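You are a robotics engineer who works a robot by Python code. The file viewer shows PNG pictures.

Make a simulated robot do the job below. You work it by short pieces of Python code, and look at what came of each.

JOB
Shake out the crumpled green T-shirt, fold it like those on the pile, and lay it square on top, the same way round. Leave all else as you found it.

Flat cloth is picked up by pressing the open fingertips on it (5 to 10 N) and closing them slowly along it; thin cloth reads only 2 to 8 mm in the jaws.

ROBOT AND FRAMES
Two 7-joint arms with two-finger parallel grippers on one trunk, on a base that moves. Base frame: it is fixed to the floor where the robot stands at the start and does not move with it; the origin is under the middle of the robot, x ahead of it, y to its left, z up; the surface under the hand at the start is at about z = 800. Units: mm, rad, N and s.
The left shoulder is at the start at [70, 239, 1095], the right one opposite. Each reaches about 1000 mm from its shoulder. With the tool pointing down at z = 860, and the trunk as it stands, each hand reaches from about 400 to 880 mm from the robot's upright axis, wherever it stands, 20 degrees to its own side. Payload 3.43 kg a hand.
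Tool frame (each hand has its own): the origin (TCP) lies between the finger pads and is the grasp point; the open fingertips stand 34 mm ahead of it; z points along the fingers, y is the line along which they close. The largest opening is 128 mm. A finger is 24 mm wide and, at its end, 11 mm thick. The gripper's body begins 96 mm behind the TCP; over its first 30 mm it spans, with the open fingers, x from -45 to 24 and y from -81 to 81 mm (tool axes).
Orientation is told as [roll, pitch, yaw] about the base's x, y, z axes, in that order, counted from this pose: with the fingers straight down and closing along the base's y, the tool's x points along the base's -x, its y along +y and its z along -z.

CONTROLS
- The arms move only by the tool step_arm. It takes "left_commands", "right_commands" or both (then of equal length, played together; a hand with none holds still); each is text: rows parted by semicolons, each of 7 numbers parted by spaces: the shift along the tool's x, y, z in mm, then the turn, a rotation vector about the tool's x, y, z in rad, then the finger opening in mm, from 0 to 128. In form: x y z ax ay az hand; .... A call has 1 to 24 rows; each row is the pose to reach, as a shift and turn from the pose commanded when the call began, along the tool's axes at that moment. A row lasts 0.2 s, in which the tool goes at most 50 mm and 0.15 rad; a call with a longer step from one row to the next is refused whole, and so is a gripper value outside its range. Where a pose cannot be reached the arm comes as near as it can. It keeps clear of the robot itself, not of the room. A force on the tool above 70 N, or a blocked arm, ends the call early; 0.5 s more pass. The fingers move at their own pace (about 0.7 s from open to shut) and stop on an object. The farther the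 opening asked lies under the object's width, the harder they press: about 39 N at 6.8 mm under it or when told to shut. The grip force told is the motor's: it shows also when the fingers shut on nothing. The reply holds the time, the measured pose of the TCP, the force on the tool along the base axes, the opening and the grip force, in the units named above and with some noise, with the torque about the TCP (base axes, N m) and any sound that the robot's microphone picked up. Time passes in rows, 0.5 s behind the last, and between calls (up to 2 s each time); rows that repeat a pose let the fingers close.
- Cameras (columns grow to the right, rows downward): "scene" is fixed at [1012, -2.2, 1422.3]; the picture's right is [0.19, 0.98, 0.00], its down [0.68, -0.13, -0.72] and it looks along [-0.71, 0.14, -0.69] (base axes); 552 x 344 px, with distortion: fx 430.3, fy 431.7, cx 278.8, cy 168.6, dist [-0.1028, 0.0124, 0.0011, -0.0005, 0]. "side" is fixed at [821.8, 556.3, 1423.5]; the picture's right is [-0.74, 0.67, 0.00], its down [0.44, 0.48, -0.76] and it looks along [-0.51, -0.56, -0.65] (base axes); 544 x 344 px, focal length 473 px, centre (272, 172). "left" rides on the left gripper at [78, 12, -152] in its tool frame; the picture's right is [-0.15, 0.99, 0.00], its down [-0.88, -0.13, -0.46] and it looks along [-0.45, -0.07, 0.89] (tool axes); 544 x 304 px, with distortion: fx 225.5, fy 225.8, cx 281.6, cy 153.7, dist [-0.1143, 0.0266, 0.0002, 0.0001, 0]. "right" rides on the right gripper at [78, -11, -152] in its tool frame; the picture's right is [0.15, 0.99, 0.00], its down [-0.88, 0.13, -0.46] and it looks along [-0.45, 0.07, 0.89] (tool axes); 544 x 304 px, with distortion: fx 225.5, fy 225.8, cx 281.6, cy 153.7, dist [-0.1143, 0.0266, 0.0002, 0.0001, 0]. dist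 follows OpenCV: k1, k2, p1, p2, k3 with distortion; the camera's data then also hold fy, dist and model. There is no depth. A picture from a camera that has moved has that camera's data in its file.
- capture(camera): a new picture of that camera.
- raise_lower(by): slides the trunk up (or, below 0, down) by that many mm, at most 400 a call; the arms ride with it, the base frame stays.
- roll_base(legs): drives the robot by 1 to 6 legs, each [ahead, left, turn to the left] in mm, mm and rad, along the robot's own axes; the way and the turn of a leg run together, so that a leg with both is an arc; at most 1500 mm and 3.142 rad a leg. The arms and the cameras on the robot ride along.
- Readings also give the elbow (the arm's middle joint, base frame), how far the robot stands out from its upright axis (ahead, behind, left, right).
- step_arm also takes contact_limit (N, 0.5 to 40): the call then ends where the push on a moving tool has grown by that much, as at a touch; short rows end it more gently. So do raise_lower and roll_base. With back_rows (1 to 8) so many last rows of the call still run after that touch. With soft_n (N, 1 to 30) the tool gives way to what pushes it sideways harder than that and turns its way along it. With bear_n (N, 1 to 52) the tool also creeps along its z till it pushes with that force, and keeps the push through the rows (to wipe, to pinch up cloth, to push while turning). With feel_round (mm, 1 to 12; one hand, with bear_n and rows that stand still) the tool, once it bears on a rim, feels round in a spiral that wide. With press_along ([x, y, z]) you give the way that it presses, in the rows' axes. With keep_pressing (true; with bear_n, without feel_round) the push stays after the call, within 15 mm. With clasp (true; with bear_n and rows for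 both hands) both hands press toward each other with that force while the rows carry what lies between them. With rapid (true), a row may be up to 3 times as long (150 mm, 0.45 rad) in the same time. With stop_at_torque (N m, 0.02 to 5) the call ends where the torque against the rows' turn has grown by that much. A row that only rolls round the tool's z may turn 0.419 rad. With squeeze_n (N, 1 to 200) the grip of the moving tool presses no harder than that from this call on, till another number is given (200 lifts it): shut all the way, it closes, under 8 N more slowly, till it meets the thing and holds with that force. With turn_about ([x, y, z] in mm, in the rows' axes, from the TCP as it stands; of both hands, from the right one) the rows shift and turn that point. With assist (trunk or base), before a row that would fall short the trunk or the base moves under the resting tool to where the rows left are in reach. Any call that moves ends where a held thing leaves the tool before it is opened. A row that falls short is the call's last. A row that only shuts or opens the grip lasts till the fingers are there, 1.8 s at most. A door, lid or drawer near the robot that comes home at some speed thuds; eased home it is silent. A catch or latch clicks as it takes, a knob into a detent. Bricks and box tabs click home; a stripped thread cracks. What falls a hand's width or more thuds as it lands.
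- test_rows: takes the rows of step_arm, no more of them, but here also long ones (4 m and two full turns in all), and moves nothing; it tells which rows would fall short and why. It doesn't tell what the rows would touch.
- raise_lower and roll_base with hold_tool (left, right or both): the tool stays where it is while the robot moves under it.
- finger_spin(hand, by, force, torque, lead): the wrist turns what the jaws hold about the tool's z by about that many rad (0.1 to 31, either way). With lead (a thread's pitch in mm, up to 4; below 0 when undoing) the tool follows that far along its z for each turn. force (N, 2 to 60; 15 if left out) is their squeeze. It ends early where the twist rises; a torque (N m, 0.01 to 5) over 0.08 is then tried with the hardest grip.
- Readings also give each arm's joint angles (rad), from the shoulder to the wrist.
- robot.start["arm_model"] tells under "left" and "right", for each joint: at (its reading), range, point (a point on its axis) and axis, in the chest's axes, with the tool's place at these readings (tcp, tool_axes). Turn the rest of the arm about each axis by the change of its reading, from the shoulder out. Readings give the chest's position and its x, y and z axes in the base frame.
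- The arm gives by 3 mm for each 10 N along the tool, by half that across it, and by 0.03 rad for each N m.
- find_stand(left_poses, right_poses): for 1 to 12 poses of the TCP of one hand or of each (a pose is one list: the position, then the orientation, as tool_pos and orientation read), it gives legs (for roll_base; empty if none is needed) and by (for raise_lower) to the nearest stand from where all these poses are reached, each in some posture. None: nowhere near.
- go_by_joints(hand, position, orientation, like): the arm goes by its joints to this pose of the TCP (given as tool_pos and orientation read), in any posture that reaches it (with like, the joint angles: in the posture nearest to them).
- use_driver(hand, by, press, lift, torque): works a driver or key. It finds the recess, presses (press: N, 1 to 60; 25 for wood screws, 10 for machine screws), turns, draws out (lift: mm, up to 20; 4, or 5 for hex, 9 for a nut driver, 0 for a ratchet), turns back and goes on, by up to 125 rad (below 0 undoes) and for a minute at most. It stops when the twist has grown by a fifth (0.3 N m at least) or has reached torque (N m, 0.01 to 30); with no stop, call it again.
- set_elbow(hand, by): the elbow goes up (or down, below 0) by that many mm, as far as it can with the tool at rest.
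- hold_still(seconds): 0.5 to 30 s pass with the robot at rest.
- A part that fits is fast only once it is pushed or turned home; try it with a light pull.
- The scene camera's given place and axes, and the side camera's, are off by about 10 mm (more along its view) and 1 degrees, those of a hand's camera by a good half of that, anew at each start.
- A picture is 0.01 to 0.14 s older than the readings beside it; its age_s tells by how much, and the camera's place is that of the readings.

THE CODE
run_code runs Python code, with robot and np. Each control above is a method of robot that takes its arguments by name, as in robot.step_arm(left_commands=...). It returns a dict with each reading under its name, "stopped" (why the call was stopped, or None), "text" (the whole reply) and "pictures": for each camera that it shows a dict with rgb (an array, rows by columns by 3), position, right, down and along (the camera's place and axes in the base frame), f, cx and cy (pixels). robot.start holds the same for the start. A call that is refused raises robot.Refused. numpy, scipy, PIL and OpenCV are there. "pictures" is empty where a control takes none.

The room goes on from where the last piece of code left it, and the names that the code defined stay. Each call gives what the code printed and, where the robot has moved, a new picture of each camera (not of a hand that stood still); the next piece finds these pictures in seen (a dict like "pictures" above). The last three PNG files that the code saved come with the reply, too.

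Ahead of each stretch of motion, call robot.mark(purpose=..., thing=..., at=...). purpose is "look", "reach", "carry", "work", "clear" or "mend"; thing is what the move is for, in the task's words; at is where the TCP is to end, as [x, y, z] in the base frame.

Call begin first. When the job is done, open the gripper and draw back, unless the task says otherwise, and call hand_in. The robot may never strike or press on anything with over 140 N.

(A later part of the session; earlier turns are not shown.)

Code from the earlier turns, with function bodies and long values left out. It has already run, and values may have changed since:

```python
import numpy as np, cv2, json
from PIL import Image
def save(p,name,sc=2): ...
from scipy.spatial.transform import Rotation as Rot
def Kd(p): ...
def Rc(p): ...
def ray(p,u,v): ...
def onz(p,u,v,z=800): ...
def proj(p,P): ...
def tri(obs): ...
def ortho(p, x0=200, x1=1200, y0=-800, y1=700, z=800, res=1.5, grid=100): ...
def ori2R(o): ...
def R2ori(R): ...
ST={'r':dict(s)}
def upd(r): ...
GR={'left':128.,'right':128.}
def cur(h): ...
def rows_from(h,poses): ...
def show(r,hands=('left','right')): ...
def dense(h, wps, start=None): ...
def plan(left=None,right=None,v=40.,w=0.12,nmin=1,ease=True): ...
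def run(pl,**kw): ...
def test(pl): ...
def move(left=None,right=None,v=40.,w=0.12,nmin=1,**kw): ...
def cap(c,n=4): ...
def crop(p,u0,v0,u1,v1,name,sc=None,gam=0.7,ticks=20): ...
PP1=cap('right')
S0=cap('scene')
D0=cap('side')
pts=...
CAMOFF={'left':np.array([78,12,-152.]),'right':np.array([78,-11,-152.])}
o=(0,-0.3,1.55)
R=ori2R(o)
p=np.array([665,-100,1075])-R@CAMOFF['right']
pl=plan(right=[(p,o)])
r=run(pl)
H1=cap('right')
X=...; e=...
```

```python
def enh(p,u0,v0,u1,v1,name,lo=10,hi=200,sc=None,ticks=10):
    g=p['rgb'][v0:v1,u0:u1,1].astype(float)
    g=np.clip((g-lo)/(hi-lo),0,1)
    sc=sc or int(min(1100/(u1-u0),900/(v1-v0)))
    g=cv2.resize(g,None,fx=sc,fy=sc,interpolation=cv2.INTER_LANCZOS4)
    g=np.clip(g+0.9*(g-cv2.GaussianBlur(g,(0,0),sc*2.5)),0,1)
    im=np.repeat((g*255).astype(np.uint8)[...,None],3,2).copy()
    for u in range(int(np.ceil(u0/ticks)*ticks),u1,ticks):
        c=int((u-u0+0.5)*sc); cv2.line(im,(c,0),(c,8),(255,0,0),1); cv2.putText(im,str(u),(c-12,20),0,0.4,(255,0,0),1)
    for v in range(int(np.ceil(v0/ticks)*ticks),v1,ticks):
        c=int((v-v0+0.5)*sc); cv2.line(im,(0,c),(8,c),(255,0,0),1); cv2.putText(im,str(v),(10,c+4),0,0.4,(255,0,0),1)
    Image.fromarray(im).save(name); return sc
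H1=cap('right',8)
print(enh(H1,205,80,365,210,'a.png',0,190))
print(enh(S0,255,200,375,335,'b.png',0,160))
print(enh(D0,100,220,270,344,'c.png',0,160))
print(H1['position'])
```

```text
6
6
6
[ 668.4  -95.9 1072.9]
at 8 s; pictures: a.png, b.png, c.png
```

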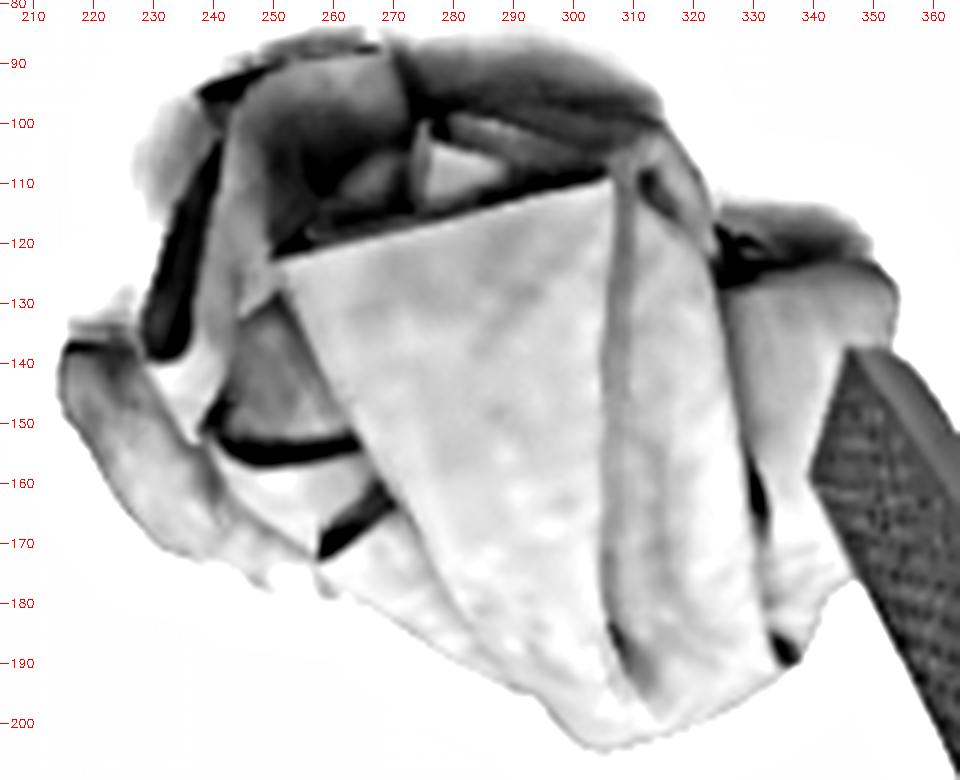

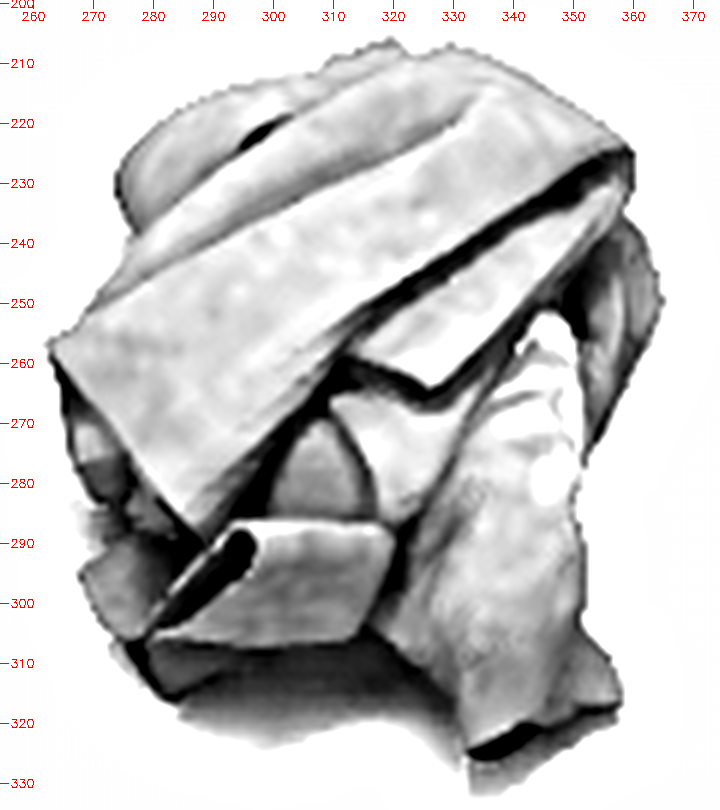

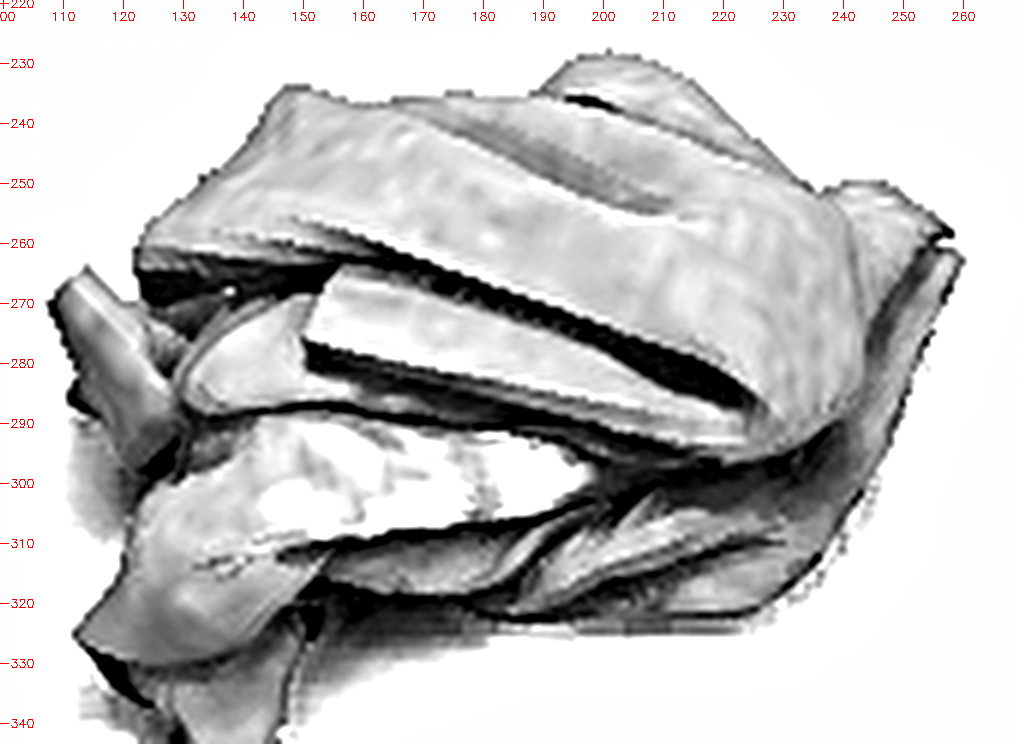

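```python
CMD={}
def meas(h):
    r=ST['r']; return np.array(r[h+'_tool_pos'],float),ori2R(r[h+'_orientation'])
def cur(h): return CMD[h] if CMD.get(h) is not None else meas(h)
def run(pl,**kw):
    N=len(next(iter(pl.values()))); r=None
    k=int(np.ceil(N/24)); m=int(np.ceil(N/k))
    for i in range(0,N,m):
        a={h+'_commands':rows_from(h,ps[i:i+m]) for h,ps in pl.items()}
        r=upd(robot.step_arm(**a,**kw))
        for h,ps in pl.items():
            l=ps[min(i+m,N)-1]; GR[h]=l[2]; CMD[h]=(np.array(l[0]),l[1])
            pm,Rm=meas(h)
            if r.get('stopped') or 'bear_n' in kw or 'soft_n' in kw or np.linalg.norm(pm-l[0])>12 or Rot.from_matrix(Rm.T@l[1]).magnitude()>0.06: CMD[h]=None
        if r.get('stopped'): break
    return r
def tip2tcp(t,o): 
    R=o if np.ndim(o)==2 else ori2R(o); return np.array(t,float)-34*R[:,2]
def grip(**g):
    pl={h:[(*cur(h),v)] for h,v in g.items()}
    return run(pl)
for k,(a,b,c) in {'A':((263,257),(148,234),(307,109)),'B':((287,288),(122,262),(251,122)),'C':((327,264),(151,277),(258,173))}.items():
    X,e=tri([(S0,*a),(D0,*b),(H1,*c)]); print(k,X.round(),e)
o=(0,-0.1,1.9)
g=tip2tcp((650,82,850),o)
pl=plan(right=[(g+[3,-12,45],o,92),(g,o,92)],v=30); test(pl)
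robot.mark(purpose="reach",thing="hem of the crumpled green T-shirt",at=[float(x) for x in g])
r=run(pl); show(r,['right'])
H2=cap('right',2); save(H2,'a.png')
```

```text
A [628.  45. 857.] [5.8, 1.9, 7.1]
B [690.  70. 860.] [5.0, 3.9, 7.7]
C [676. 136. 879.] [5.0, 2.7, 7.3]
6 rows: every row is in reach
t 9.4 stopped None
  right [653.0, 77.5, 884.4] [0.002, -0.103, 1.9] F [-0.3, 0.3, 0.2] w 92.0 g 0.0 elb [502.3, -246.9, 1092.9]
  > right joints allow a turn about the tool's z of: [3.665, -2.269]
at 10 s; pictures: scene, right, side, a.png
```

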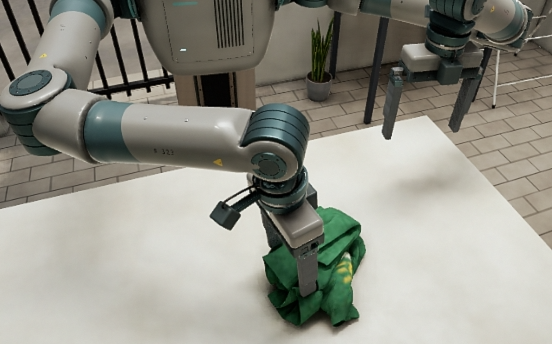

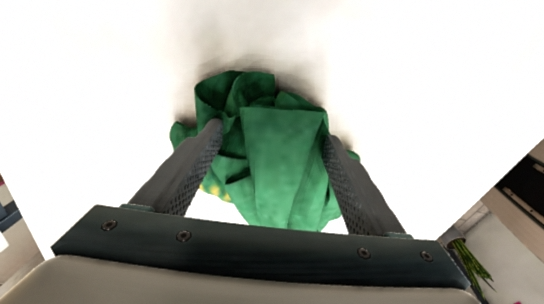

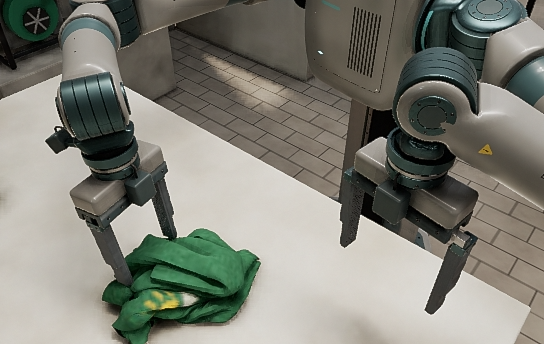

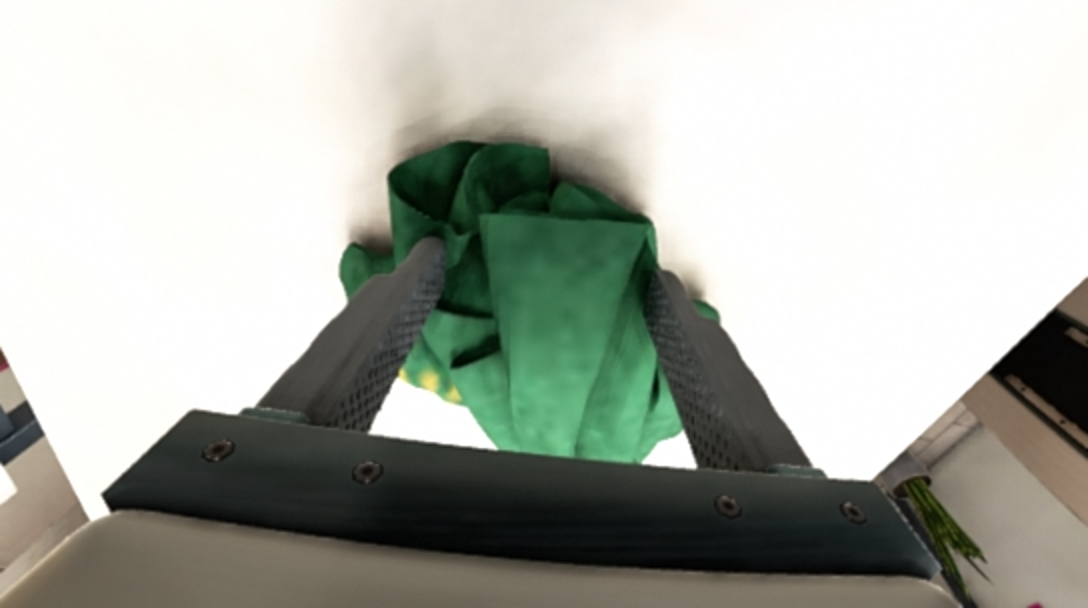

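```python
robot.mark(purpose="work",thing="crumpled green T-shirt (lift to shake out)",at=[640,90,1040])
r=grip(right=0); show(r,['right'])
r=move(right=[((640,90,1040),(0,-0.2,1.6),0)],v=35)
```

```text
t 12.2 stopped None
  right [653.2, 77.4, 884.2] [-0.002, -0.097, 1.9] F [0.2, 0.3, 0.4] w 5.5 g 39.7 elb [502.3, -246.9, 1092.9]
  > right joints allow a turn about the tool's z of: [3.665, -2.269]
t 14.0 stopped None
  left [452.7, 371.4, 960.2] [-0.003, 0.003, 0.001] F [0.2, -1.0, 0.3] w 127.9 g 0.0 elb [272.5, 618.1, 1052.9]
  right [638.9, 88.6, 1040.5] [0.001, -0.204, 1.604] F [-0.1, 0.6, -0.3] w 5.5 g 38.8 elb [491.0, -250.1, 1175.6]
  > right joints allow a turn about the tool's z of: [3.491, -2.618]
at 14 s; pictures: scene, right, side
```

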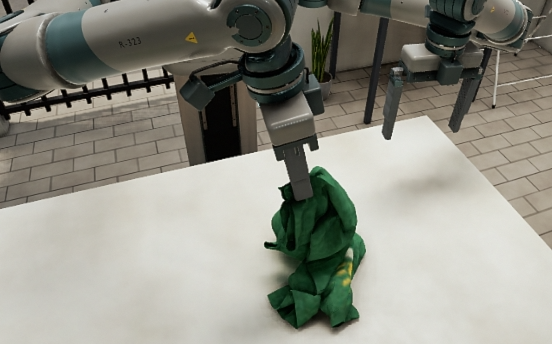

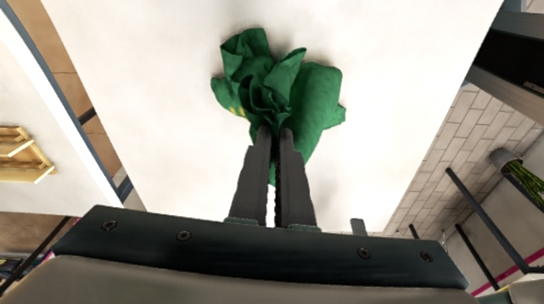

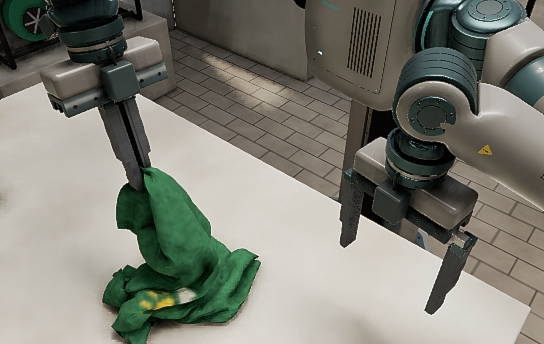

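```python
robot.mark(purpose="work",thing="crumpled green T-shirt (lift to shake out)",at=[640,100,1370])
r=upd(robot.raise_lower(by=230)); CMD.clear(); show(r)
pl=plan(right=[((640,100,1370),(0,-0.3,1.2),0)]); test(pl)
r=run(pl); show(r)
S1=cap('scene');D1=cap('side'); save(S1,'a.png');save(D1,'b.png')
```

```text
t 17.4 stopped None
  left [453.6, 372.7, 1188.6] [-0.003, 0.003, 0.001] F [-0.1, 0.3, 0.0] w 127.9 g 0.1 elb [268.6, 617.6, 1278.2]
  right [639.7, 89.4, 1270.1] [0.001, -0.2, 1.6] F [-1.2, -0.7, -0.3] w 5.5 g 39.2 elb [494.3, -251.8, 1407.6]
5 rows: every row is in reach
t 19.6 stopped None
  left [453.2, 372.5, 1189.6] [-0.003, 0.003, 0.001] F [0.1, 0.2, 0.3] w 127.9 g 0.1 elb [270.4, 615.4, 1278.9]
  right [637.7, 99.1, 1370.9] [-0.002, -0.303, 1.204] F [-0.4, 0.5, -1.2] w 5.2 g 38.8 elb [477.2, -252.7, 1469.3]
  > right joints allow a turn about the tool's z of: [3.491, -2.967]
at 20 s; pictures: scene, right, left, side, a.png, b.png
```

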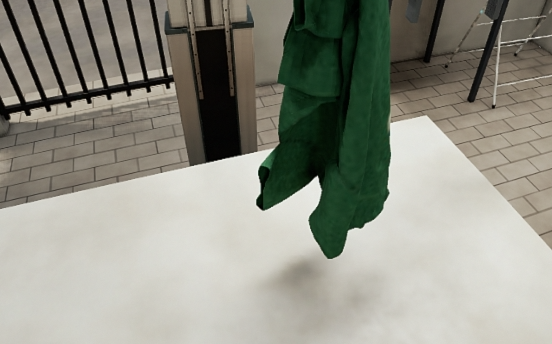

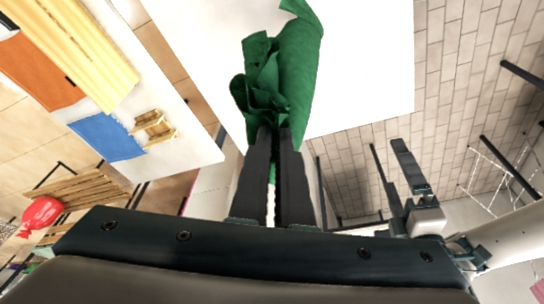

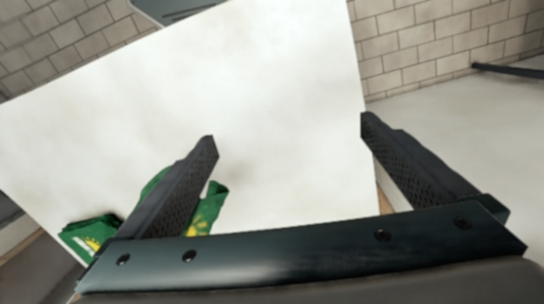

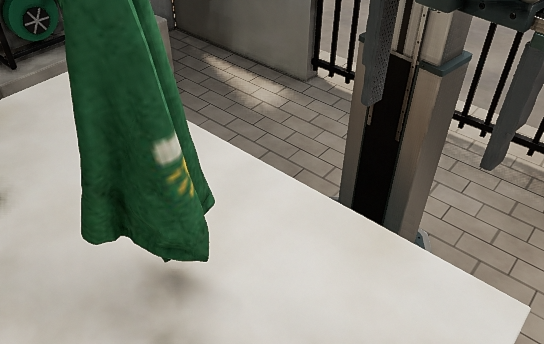

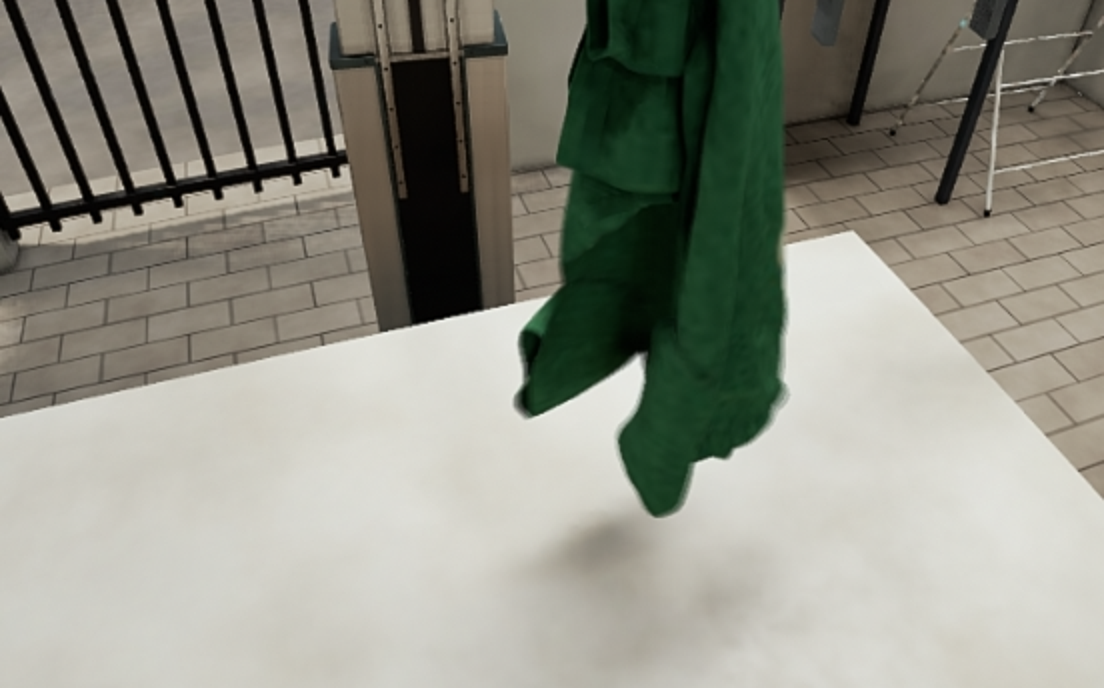

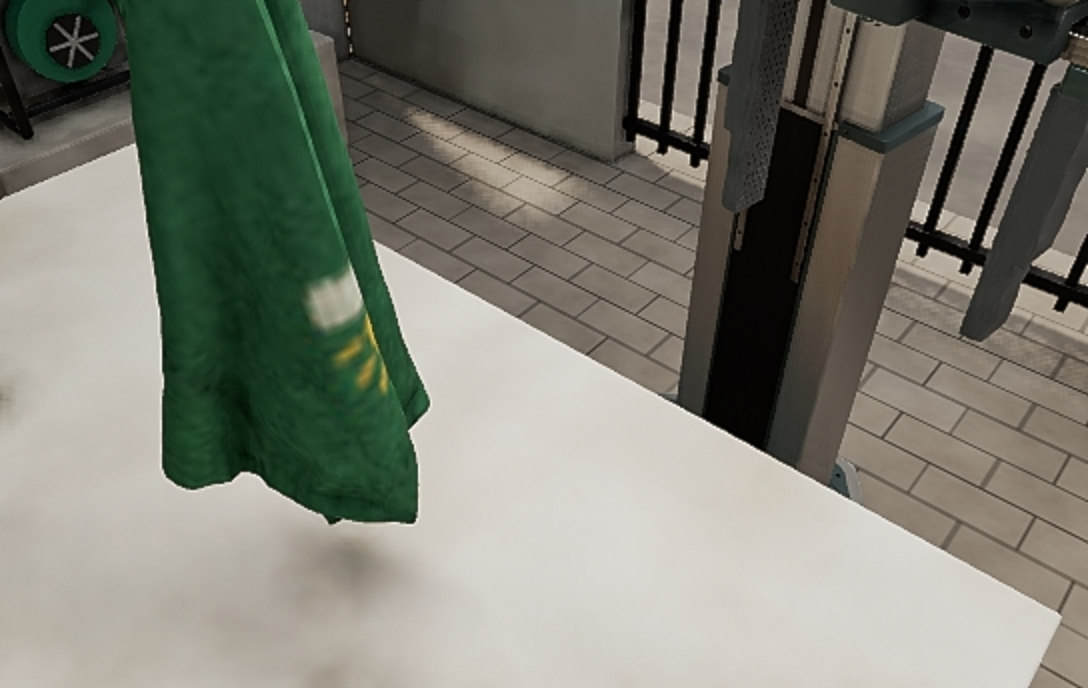

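```python
r=upd(robot.hold_still(seconds=2))
S1=cap('scene');D1=cap('side'); L1=cap('left'); H3=cap('right')
print(enh(S1,240,0,410,270,'a.png',0,110,ticks=20))
print(enh(D1,50,60,230,280,'b.png',0,130,ticks=20))
print(crop(H3,210,0,350,190,'c.png'))
```

```text
3
4
4
at 22 s; pictures: scene, side, a.png, b.png, c.png
```

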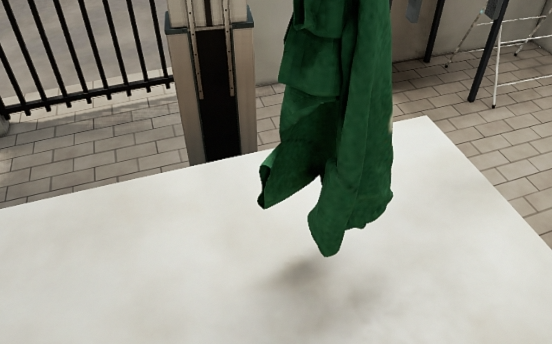

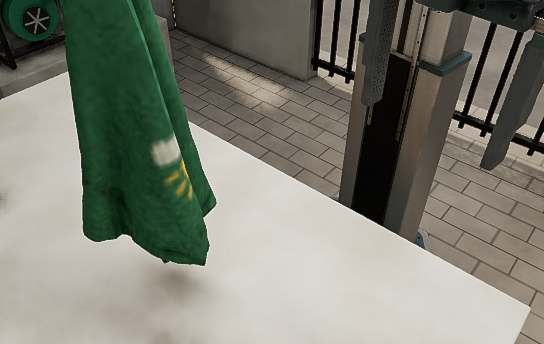

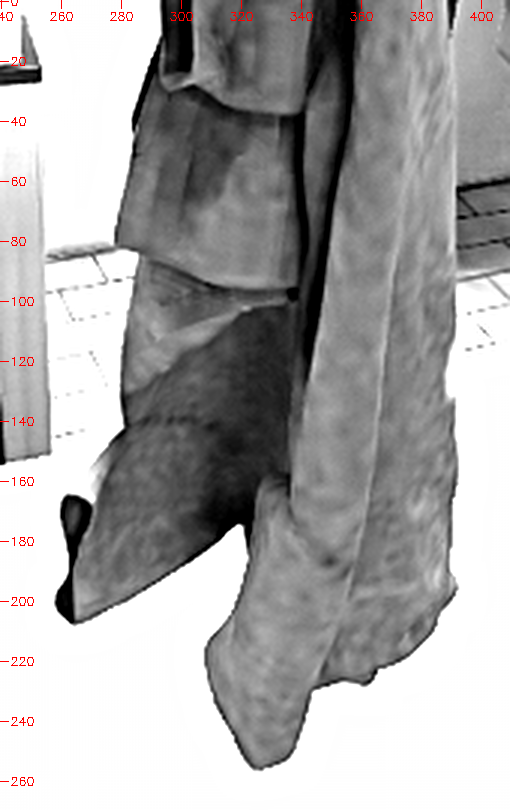

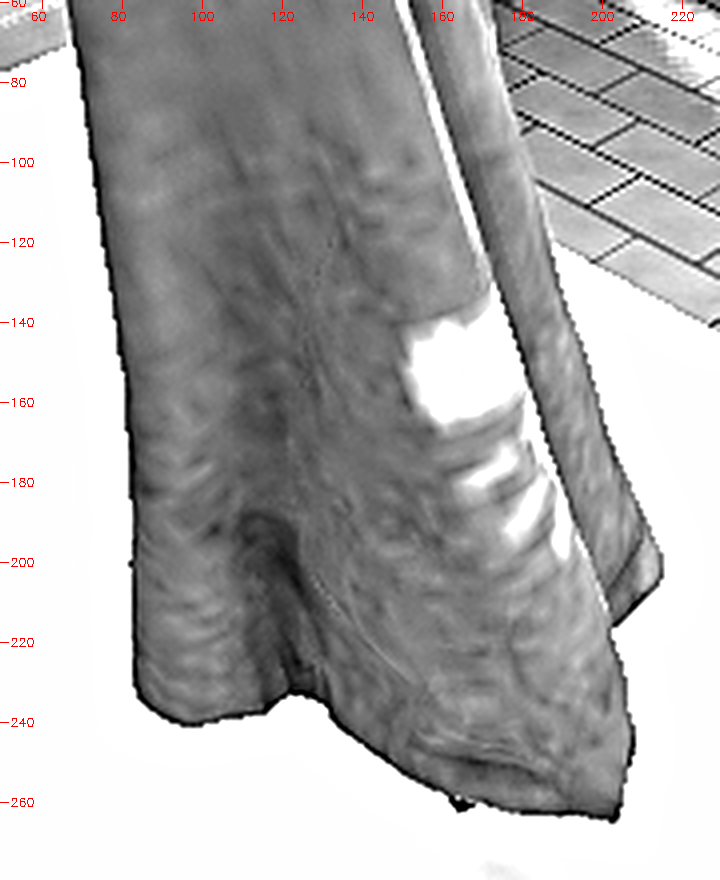

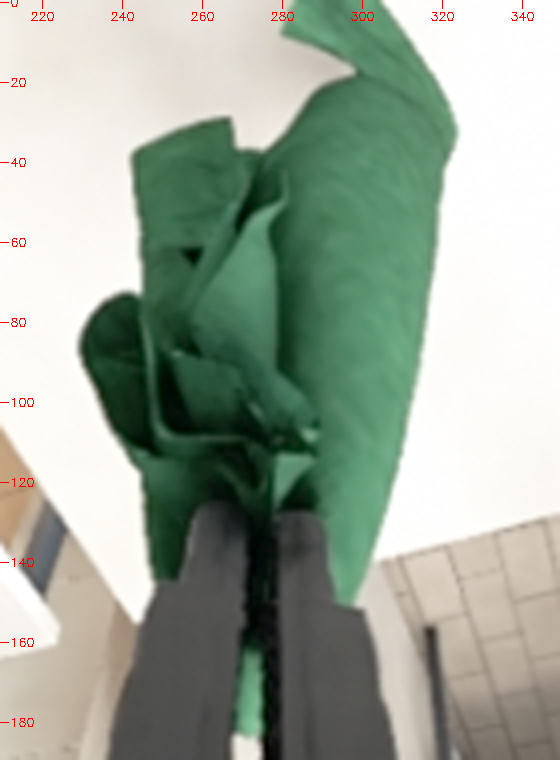

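```python
def epi(pa,u,v,pb,zs=(850,900,950,1000)):
    for z in zs:
        X=onz(pa,u,v,z); print('   ',X.round(),proj(pb,X).round()[0])
for nm,uv in {'sleeve':(326,255),'spike':(362,227),'corner':(391,197),'far sleeve':(264,207),'notch':(344,229),'sl2':(309,217),'hem':(278,82),'hem2':(335,96)}.items():
    print(nm,uv); epi(S1,*uv,D1,(860,900,940,980) if 'hem' not in nm else (1050,1100,1150))
for nm,uv in {'spike':(165,261),'corner':(204,264),'far':(215,203),'notch':(123,232),'print':(160,166)}.items():
    print('side',nm,uv); epi(D1,*uv,S1,(860,900,940,980,1020))
crop(L1,40,130,260,280,'a.png')
```

```text
sleeve (326, 255)
    [642. 146. 860.] [175. 277.]
    [668. 136. 900.] [151. 265.]
    [694. 125. 940.] [124. 252.]
    [721. 115. 980.] [ 95. 237.]
spike (362, 227)
    [600. 220. 860.] [229. 292.]
    [629. 205. 900.] [203. 280.]
    [658. 189. 940.] [174. 265.]
    [688. 173. 980.] [142. 250.]
corner (391, 197)
    [546. 294. 860.] [293. 303.]
    [579. 273. 900.] [264. 290.]
    [612. 252. 940.] [233. 275.]
    [645. 231. 980.] [198. 259.]
far sleeve (264, 207)
    [524.  68. 860.] [208. 210.]
    [559.  63. 900.] [187. 201.]
    [594.  58. 940.] [162. 191.]
    [629.  53. 980.] [135. 180.]
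notch (344, 229)
    [598. 190. 860.] [217. 278.]
    [627. 176. 900.] [192. 266.]
    [657. 162. 940.] [164. 253.]
    [686. 149. 980.] [133. 238.]
sl2 (309, 217)
    [561. 139. 860.] [216. 246.]
    [593. 129. 900.] [193. 235.]
    [625. 119. 940.] [166. 223.]
    [658. 109. 980.] [137. 210.]
hem (278, 82)
    [ 435.  111. 1050.] [264. 104.]
    [ 512.   95. 1100.] [212.  89.]
    [ 590.   80. 1150.] [149.  70.]
hem2 (335, 96)
    [ 490.  188. 1050.] [272. 143.]
    [ 560.  163. 1100.] [214. 124.]
    [ 630.  137. 1150.] [144. 101.]
side spike (165, 261)
    [637. 112. 860.] [304. 256.]
    [650. 143. 900.] [327. 244.]
    [663. 175. 940.] [354. 231.]
    [676. 206. 980.] [383. 216.]
    [ 689.  238. 1020.] [415. 200.]
side corner (204, 264)
    [597. 156. 860.] [324. 232.]
    [613. 184. 900.] [346. 221.]
    [629. 212. 940.] [371. 209.]
    [645. 241. 980.] [398. 196.]
    [ 661.  269. 1020.] [428. 181.]
side far (215, 203)
    [506.  62. 860.] [259. 200.]
    [528.  97. 900.] [281. 190.]
    [551. 132. 940.] [306. 180.]
    [573. 167. 980.] [333. 168.]
    [ 596.  202. 1020.] [364. 155.]
side notch (123, 232)
    [655.  16. 860.] [245. 276.]
    [667.  55. 900.] [271. 264.]
    [679.  93. 940.] [300. 249.]
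    [690. 131. 980.] [332. 234.]
    [ 702.  170. 1020.] [368. 216.]
side print (160, 166)
    [523. -86. 860.] [174. 219.]
    [544. -41. 900.] [199. 209.]
    [565.   5. 940.] [226. 198.]
    [586.  51. 980.] [257. 185.]
    [ 608.   96. 1020.] [292. 171.]
at 22 s; pictures: a.png
```

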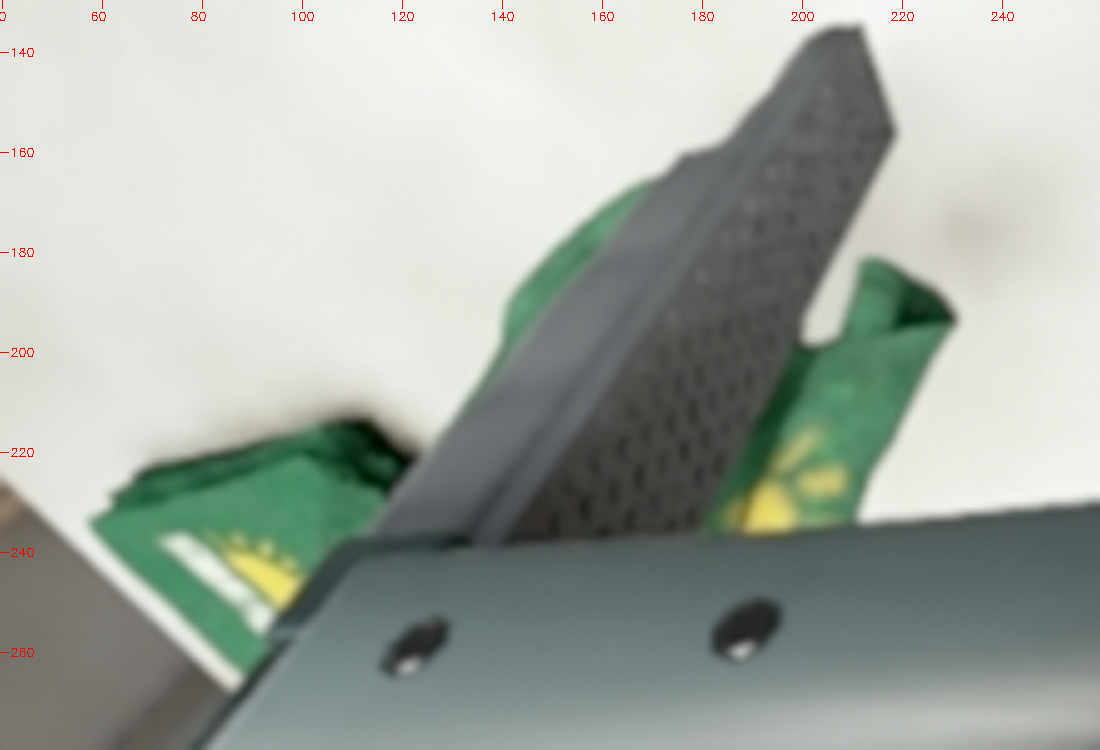

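```python
o=(0,-0.3,0.92)
W=[(tip2tcp(t,o),o,0) for t in [(540,-240,1320),(520,-340,1270),(540,-275,1185),(590,-110,1075),(660,90,950),(705,230,860)]]
pl=plan(right=W,v=40); test(pl)
```

```text
32 rows: every row is in reach
at 22 s; pictures: scene, side
```

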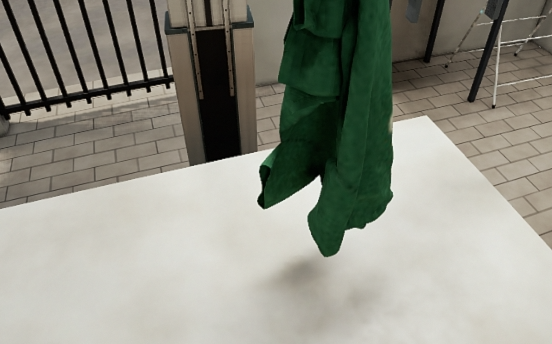

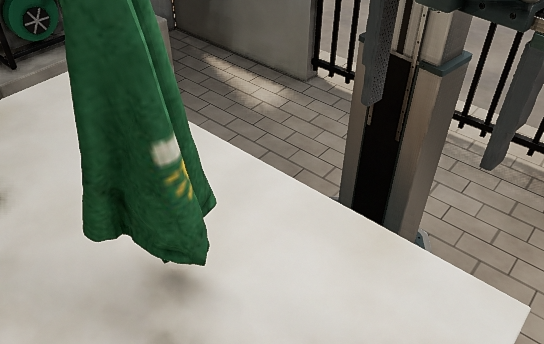

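```python
robot.mark(purpose="work",thing="green T-shirt (trail it out to show the shoulders)",at=[float(x) for x in W[-1][0]])
r=run(plan(right=[(tip2tcp((525,-335,1300),o),o,0)],v=42)); show(r,['right'])
r=run(plan(right=[(tip2tcp((528,-315,1235),o),o,0)]+W[2:],v=40)); show(r)
S2=cap('scene');D2=cap('side')
Image.fromarray(ortho(S2,300,900,-400,400,z=810,res=0.9)).save('a.png')
Image.fromarray(ortho(D2,300,900,-400,400,z=810,res=0.9)).save('b.png')
```

```text
t 26.3 stopped None
  right [518.8, -345.5, 1333.0] [-0.004, -0.304, 0.92] F [-1.3, 0.4, -0.5] w 5.2 g 38.7 elb [274.2, -611.2, 1385.4]
  > right joints allow a turn about the tool's z of: [2.967, -2.967]
t 31.8 stopped None
  left [453.4, 371.9, 1190.2] [-0.003, 0.003, 0.001] F [-1.1, -0.8, -0.1] w 127.9 g 0.0 elb [271.9, 615.3, 1279.8]
  right [700.5, 221.2, 892.1] [-0.004, -0.304, 0.92] F [0.0, -0.3, 0.3] w 5.2 g 38.9 elb [453.0, -104.2, 1183.6]
  > right joints allow a turn about the tool's z of: [2.967, -2.967]
at 32 s; pictures: scene, right, side, a.png, b.png
```

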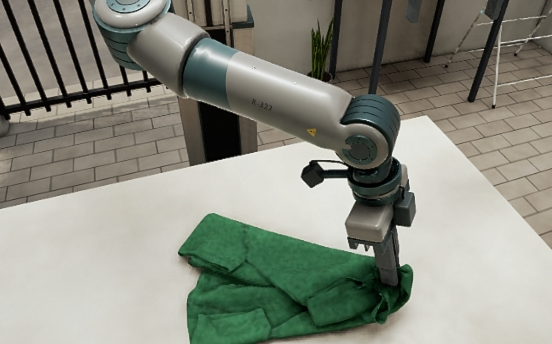

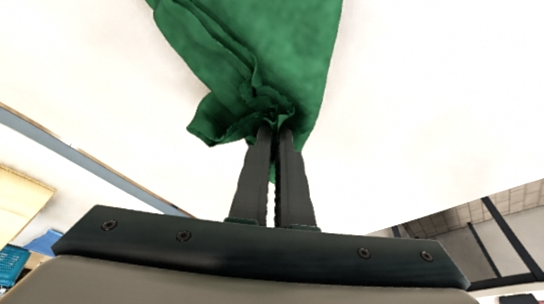

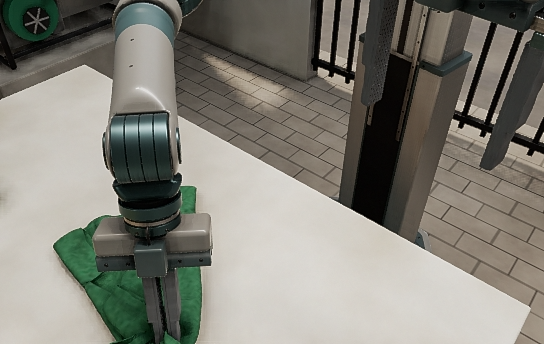

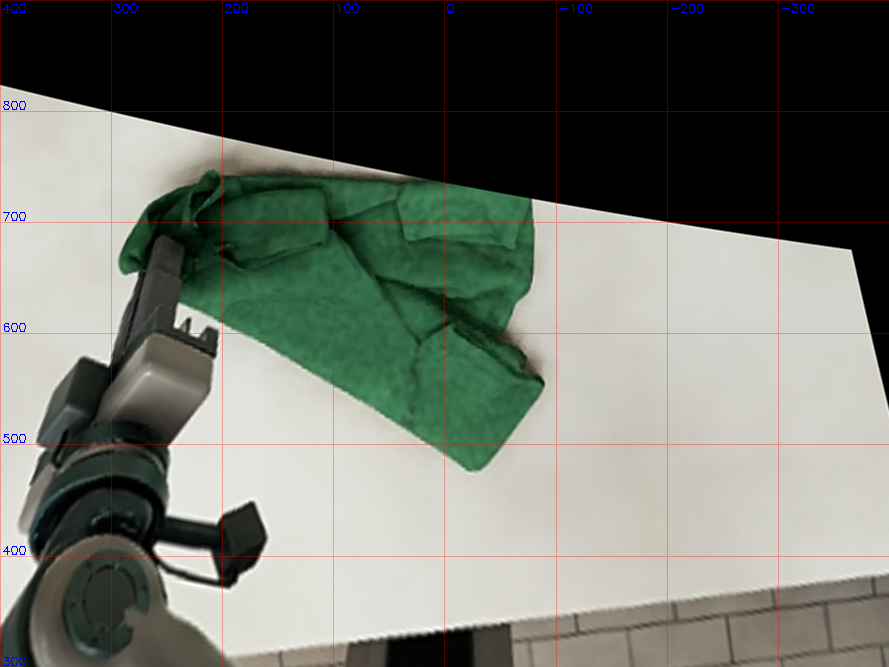

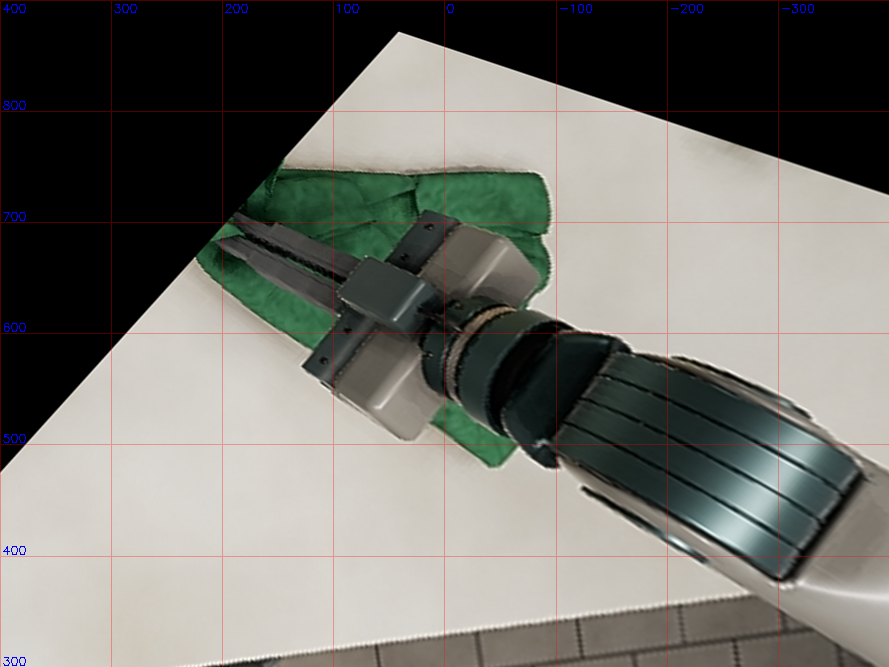

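```python
S2=cap('scene',10)
print(enh(S2,170,200,420,344,'a.png',0,150,ticks=20))
print(enh(S2,170,205,290,344,'b.png',10,140,ticks=10))
print(enh(cap('side',8),45,175,210,344,'c.png',10,140,ticks=10))
```

```text
4
6
5
at 32 s; pictures: a.png, b.png, c.png
```

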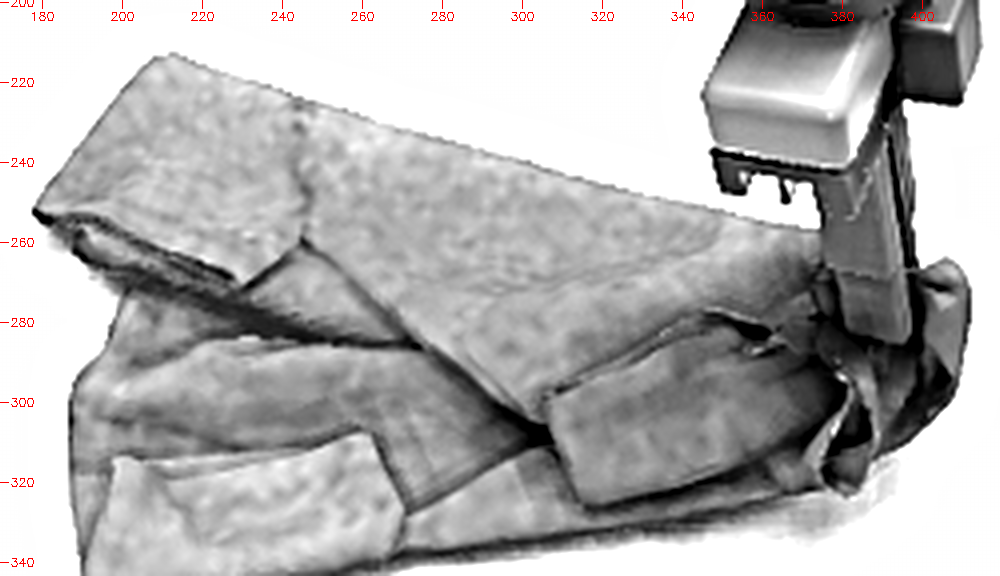

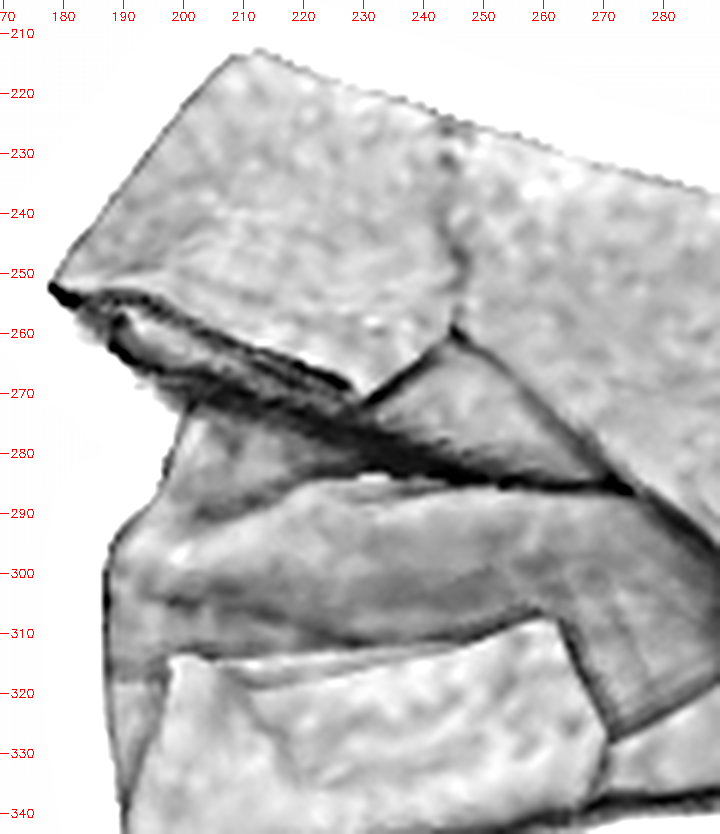

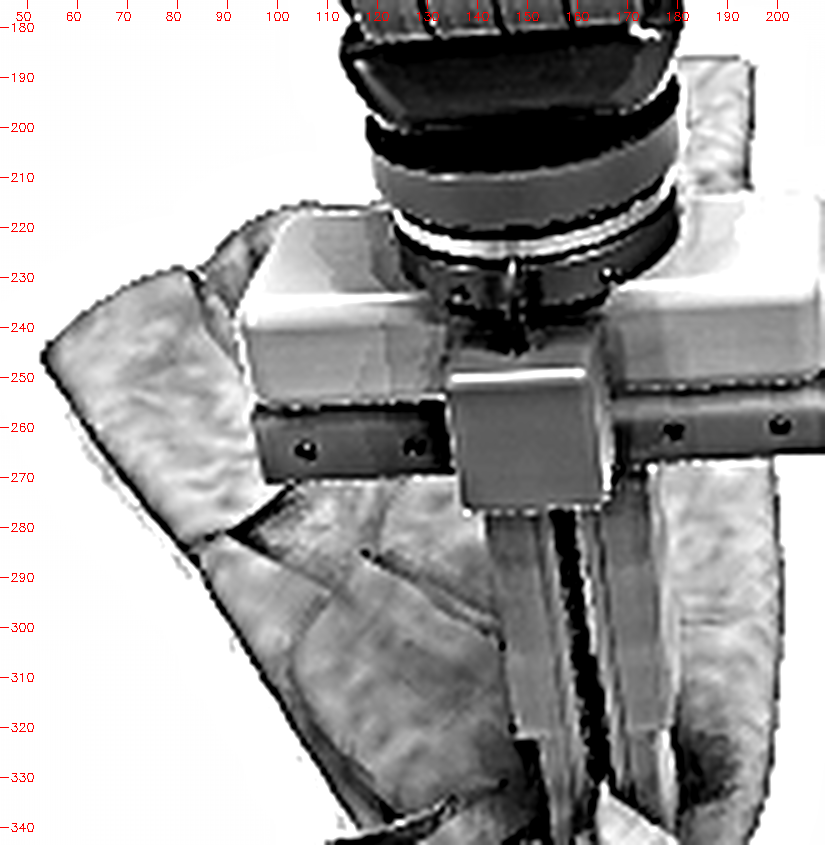

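```python
robot.mark(purpose="clear",thing="hem of the green T-shirt",at=[700,215,960])
p,R=cur('right')
r=run({'right':[(p,R,30),(p+[0,0,3],R,55)]})
robot.mark(purpose="reach",thing="far sleeve of the green T-shirt",at=[660,-75,930])
r=move(right=[(p+[-3,-8,60],R,60),((680,80,990),(0,-0.15,1.25),90),((660,-75,930),(0,0,1.57),128)],v=42)
H4=cap('right',8); S3=cap('scene',8); D3=cap('side',8)
print(enh(H4,130,0,420,230,'a.png',0,170,ticks=20))
print(enh(S3,160,190,420,344,'b.png',0,150,ticks=20))
print(enh(D3,40,160,220,344,'c.png',0,150,ticks=20))
```

```text
t 35.8 stopped None
  left [453.4, 372.3, 1190.1] [-0.003, 0.003, 0.001] F [-0.5, -0.1, 0.5] w 127.9 g 0.0 elb [271.9, 616.4, 1279.8]
  right [663.3, -73.1, 932.3] [-0.001, 0.0, 1.571] F [-0.9, 0.3, -0.2] w 128.3 g 0.1 elb [474.3, -352.4, 1226.6]
  > right joints allow a turn about the tool's z of: [3.84, -2.443]
3
4
4
at 36 s; pictures: scene, right, side, a.png, b.png, c.png
```

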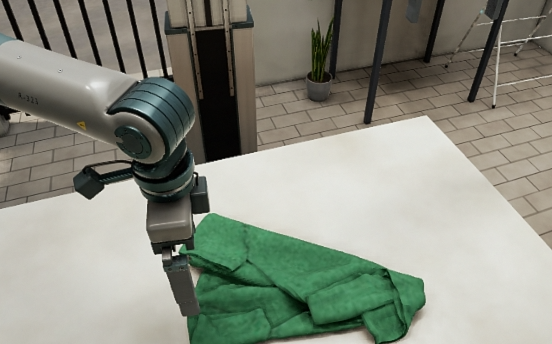

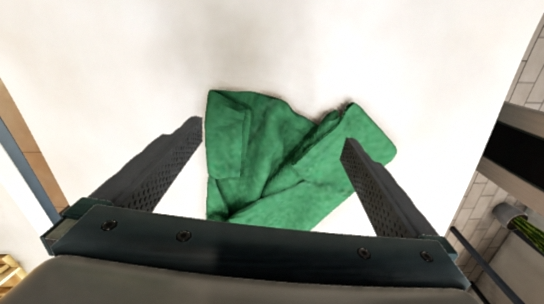

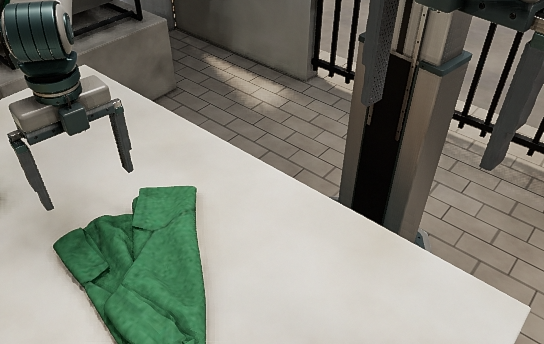

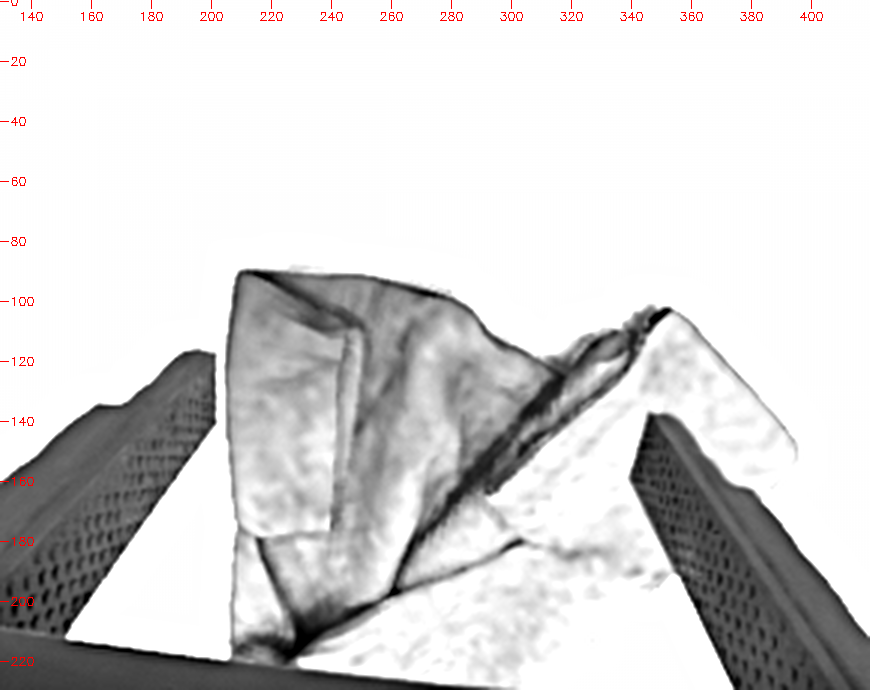

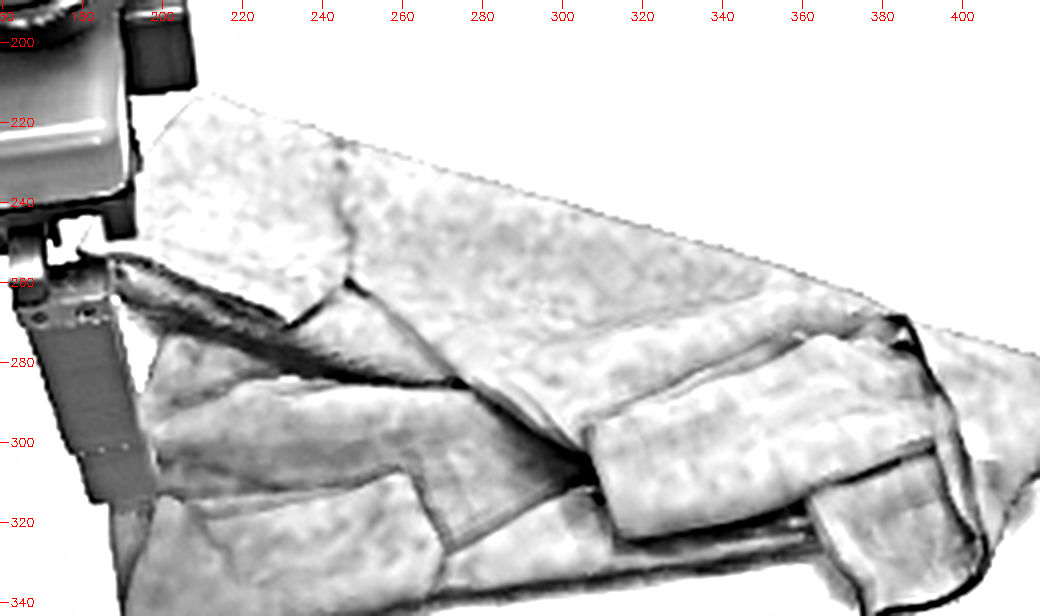

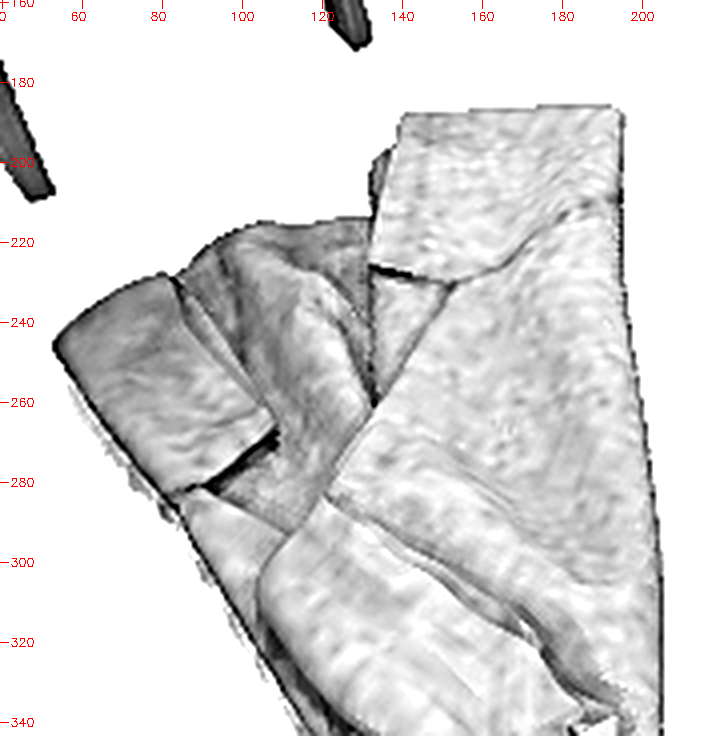

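```python
F={'far tip':((250,110),(198,313),(83,228)),'far low':((241,177),(262,307),(108,266)),'far fold':((210,90),None,(53,245)),'far armpit':((214,179),(270,328),(89,281)),
'near tip':((353,103),(178,252),(140,188)),'near low':((292,164),(230,271),(132,226)),'near armpit':((304,180),(246,260),(152,230)),'near fold':((395,153),(210,213),(195,187)),'z fold':((330,110),(190,263),(133,198)),'neck?':((280,99),(188,295),(103,215))}
for k,(a,b,c) in F.items():
    ob=[(p,*u) for p,u in zip((H4,S3,D3),(a,b,c)) if u]
    X,e=tri(ob); print(k,X.round(),e,'| S+D',tri(ob[1:])[0].round() if len(ob)==3 else '')
print(enh(H4,195,75,405,225,'a.png',20,230,ticks=20))
Image.fromarray(ortho(H4,400,850,-200,250,z=815,res=0.5,grid=50)).save('b.png')
```

```text
far tip [693. -66. 832.] [9.6, 8.2, 1.9] | S+D [692. -59. 838.]
far low [699.  31. 826.] [8.5, 7.4, 1.5] | S+D [697.  36. 831.]
far fold [748. -84. 812.] [5.1, 5.1] | S+D 
far armpit [735.  38. 828.] [8.7, 6.8, 3.0] | S+D [731.  41. 830.]
near tip [572. -92. 826.] [10.7, 7.3, 4.5] | S+D [571. -86. 833.]
near low [633.  -8. 838.] [8.4, 5.9, 2.8] | S+D [630.  -5. 841.]
near armpit [612.  19. 831.] [8.7, 5.8, 3.7] | S+D [610.  23. 837.]
near fold [489. -32. 817.] [10.4, 7.4, 4.8] | S+D [490. -27. 826.]
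z fold [596. -76. 825.] [12.8, 9.6, 5.9] | S+D [596. -68. 835.]
neck? [656. -80. 824.] [13.9, 8.7, 5.8] | S+D [652. -74. 828.]
5
at 36 s; pictures: a.png, b.png
```

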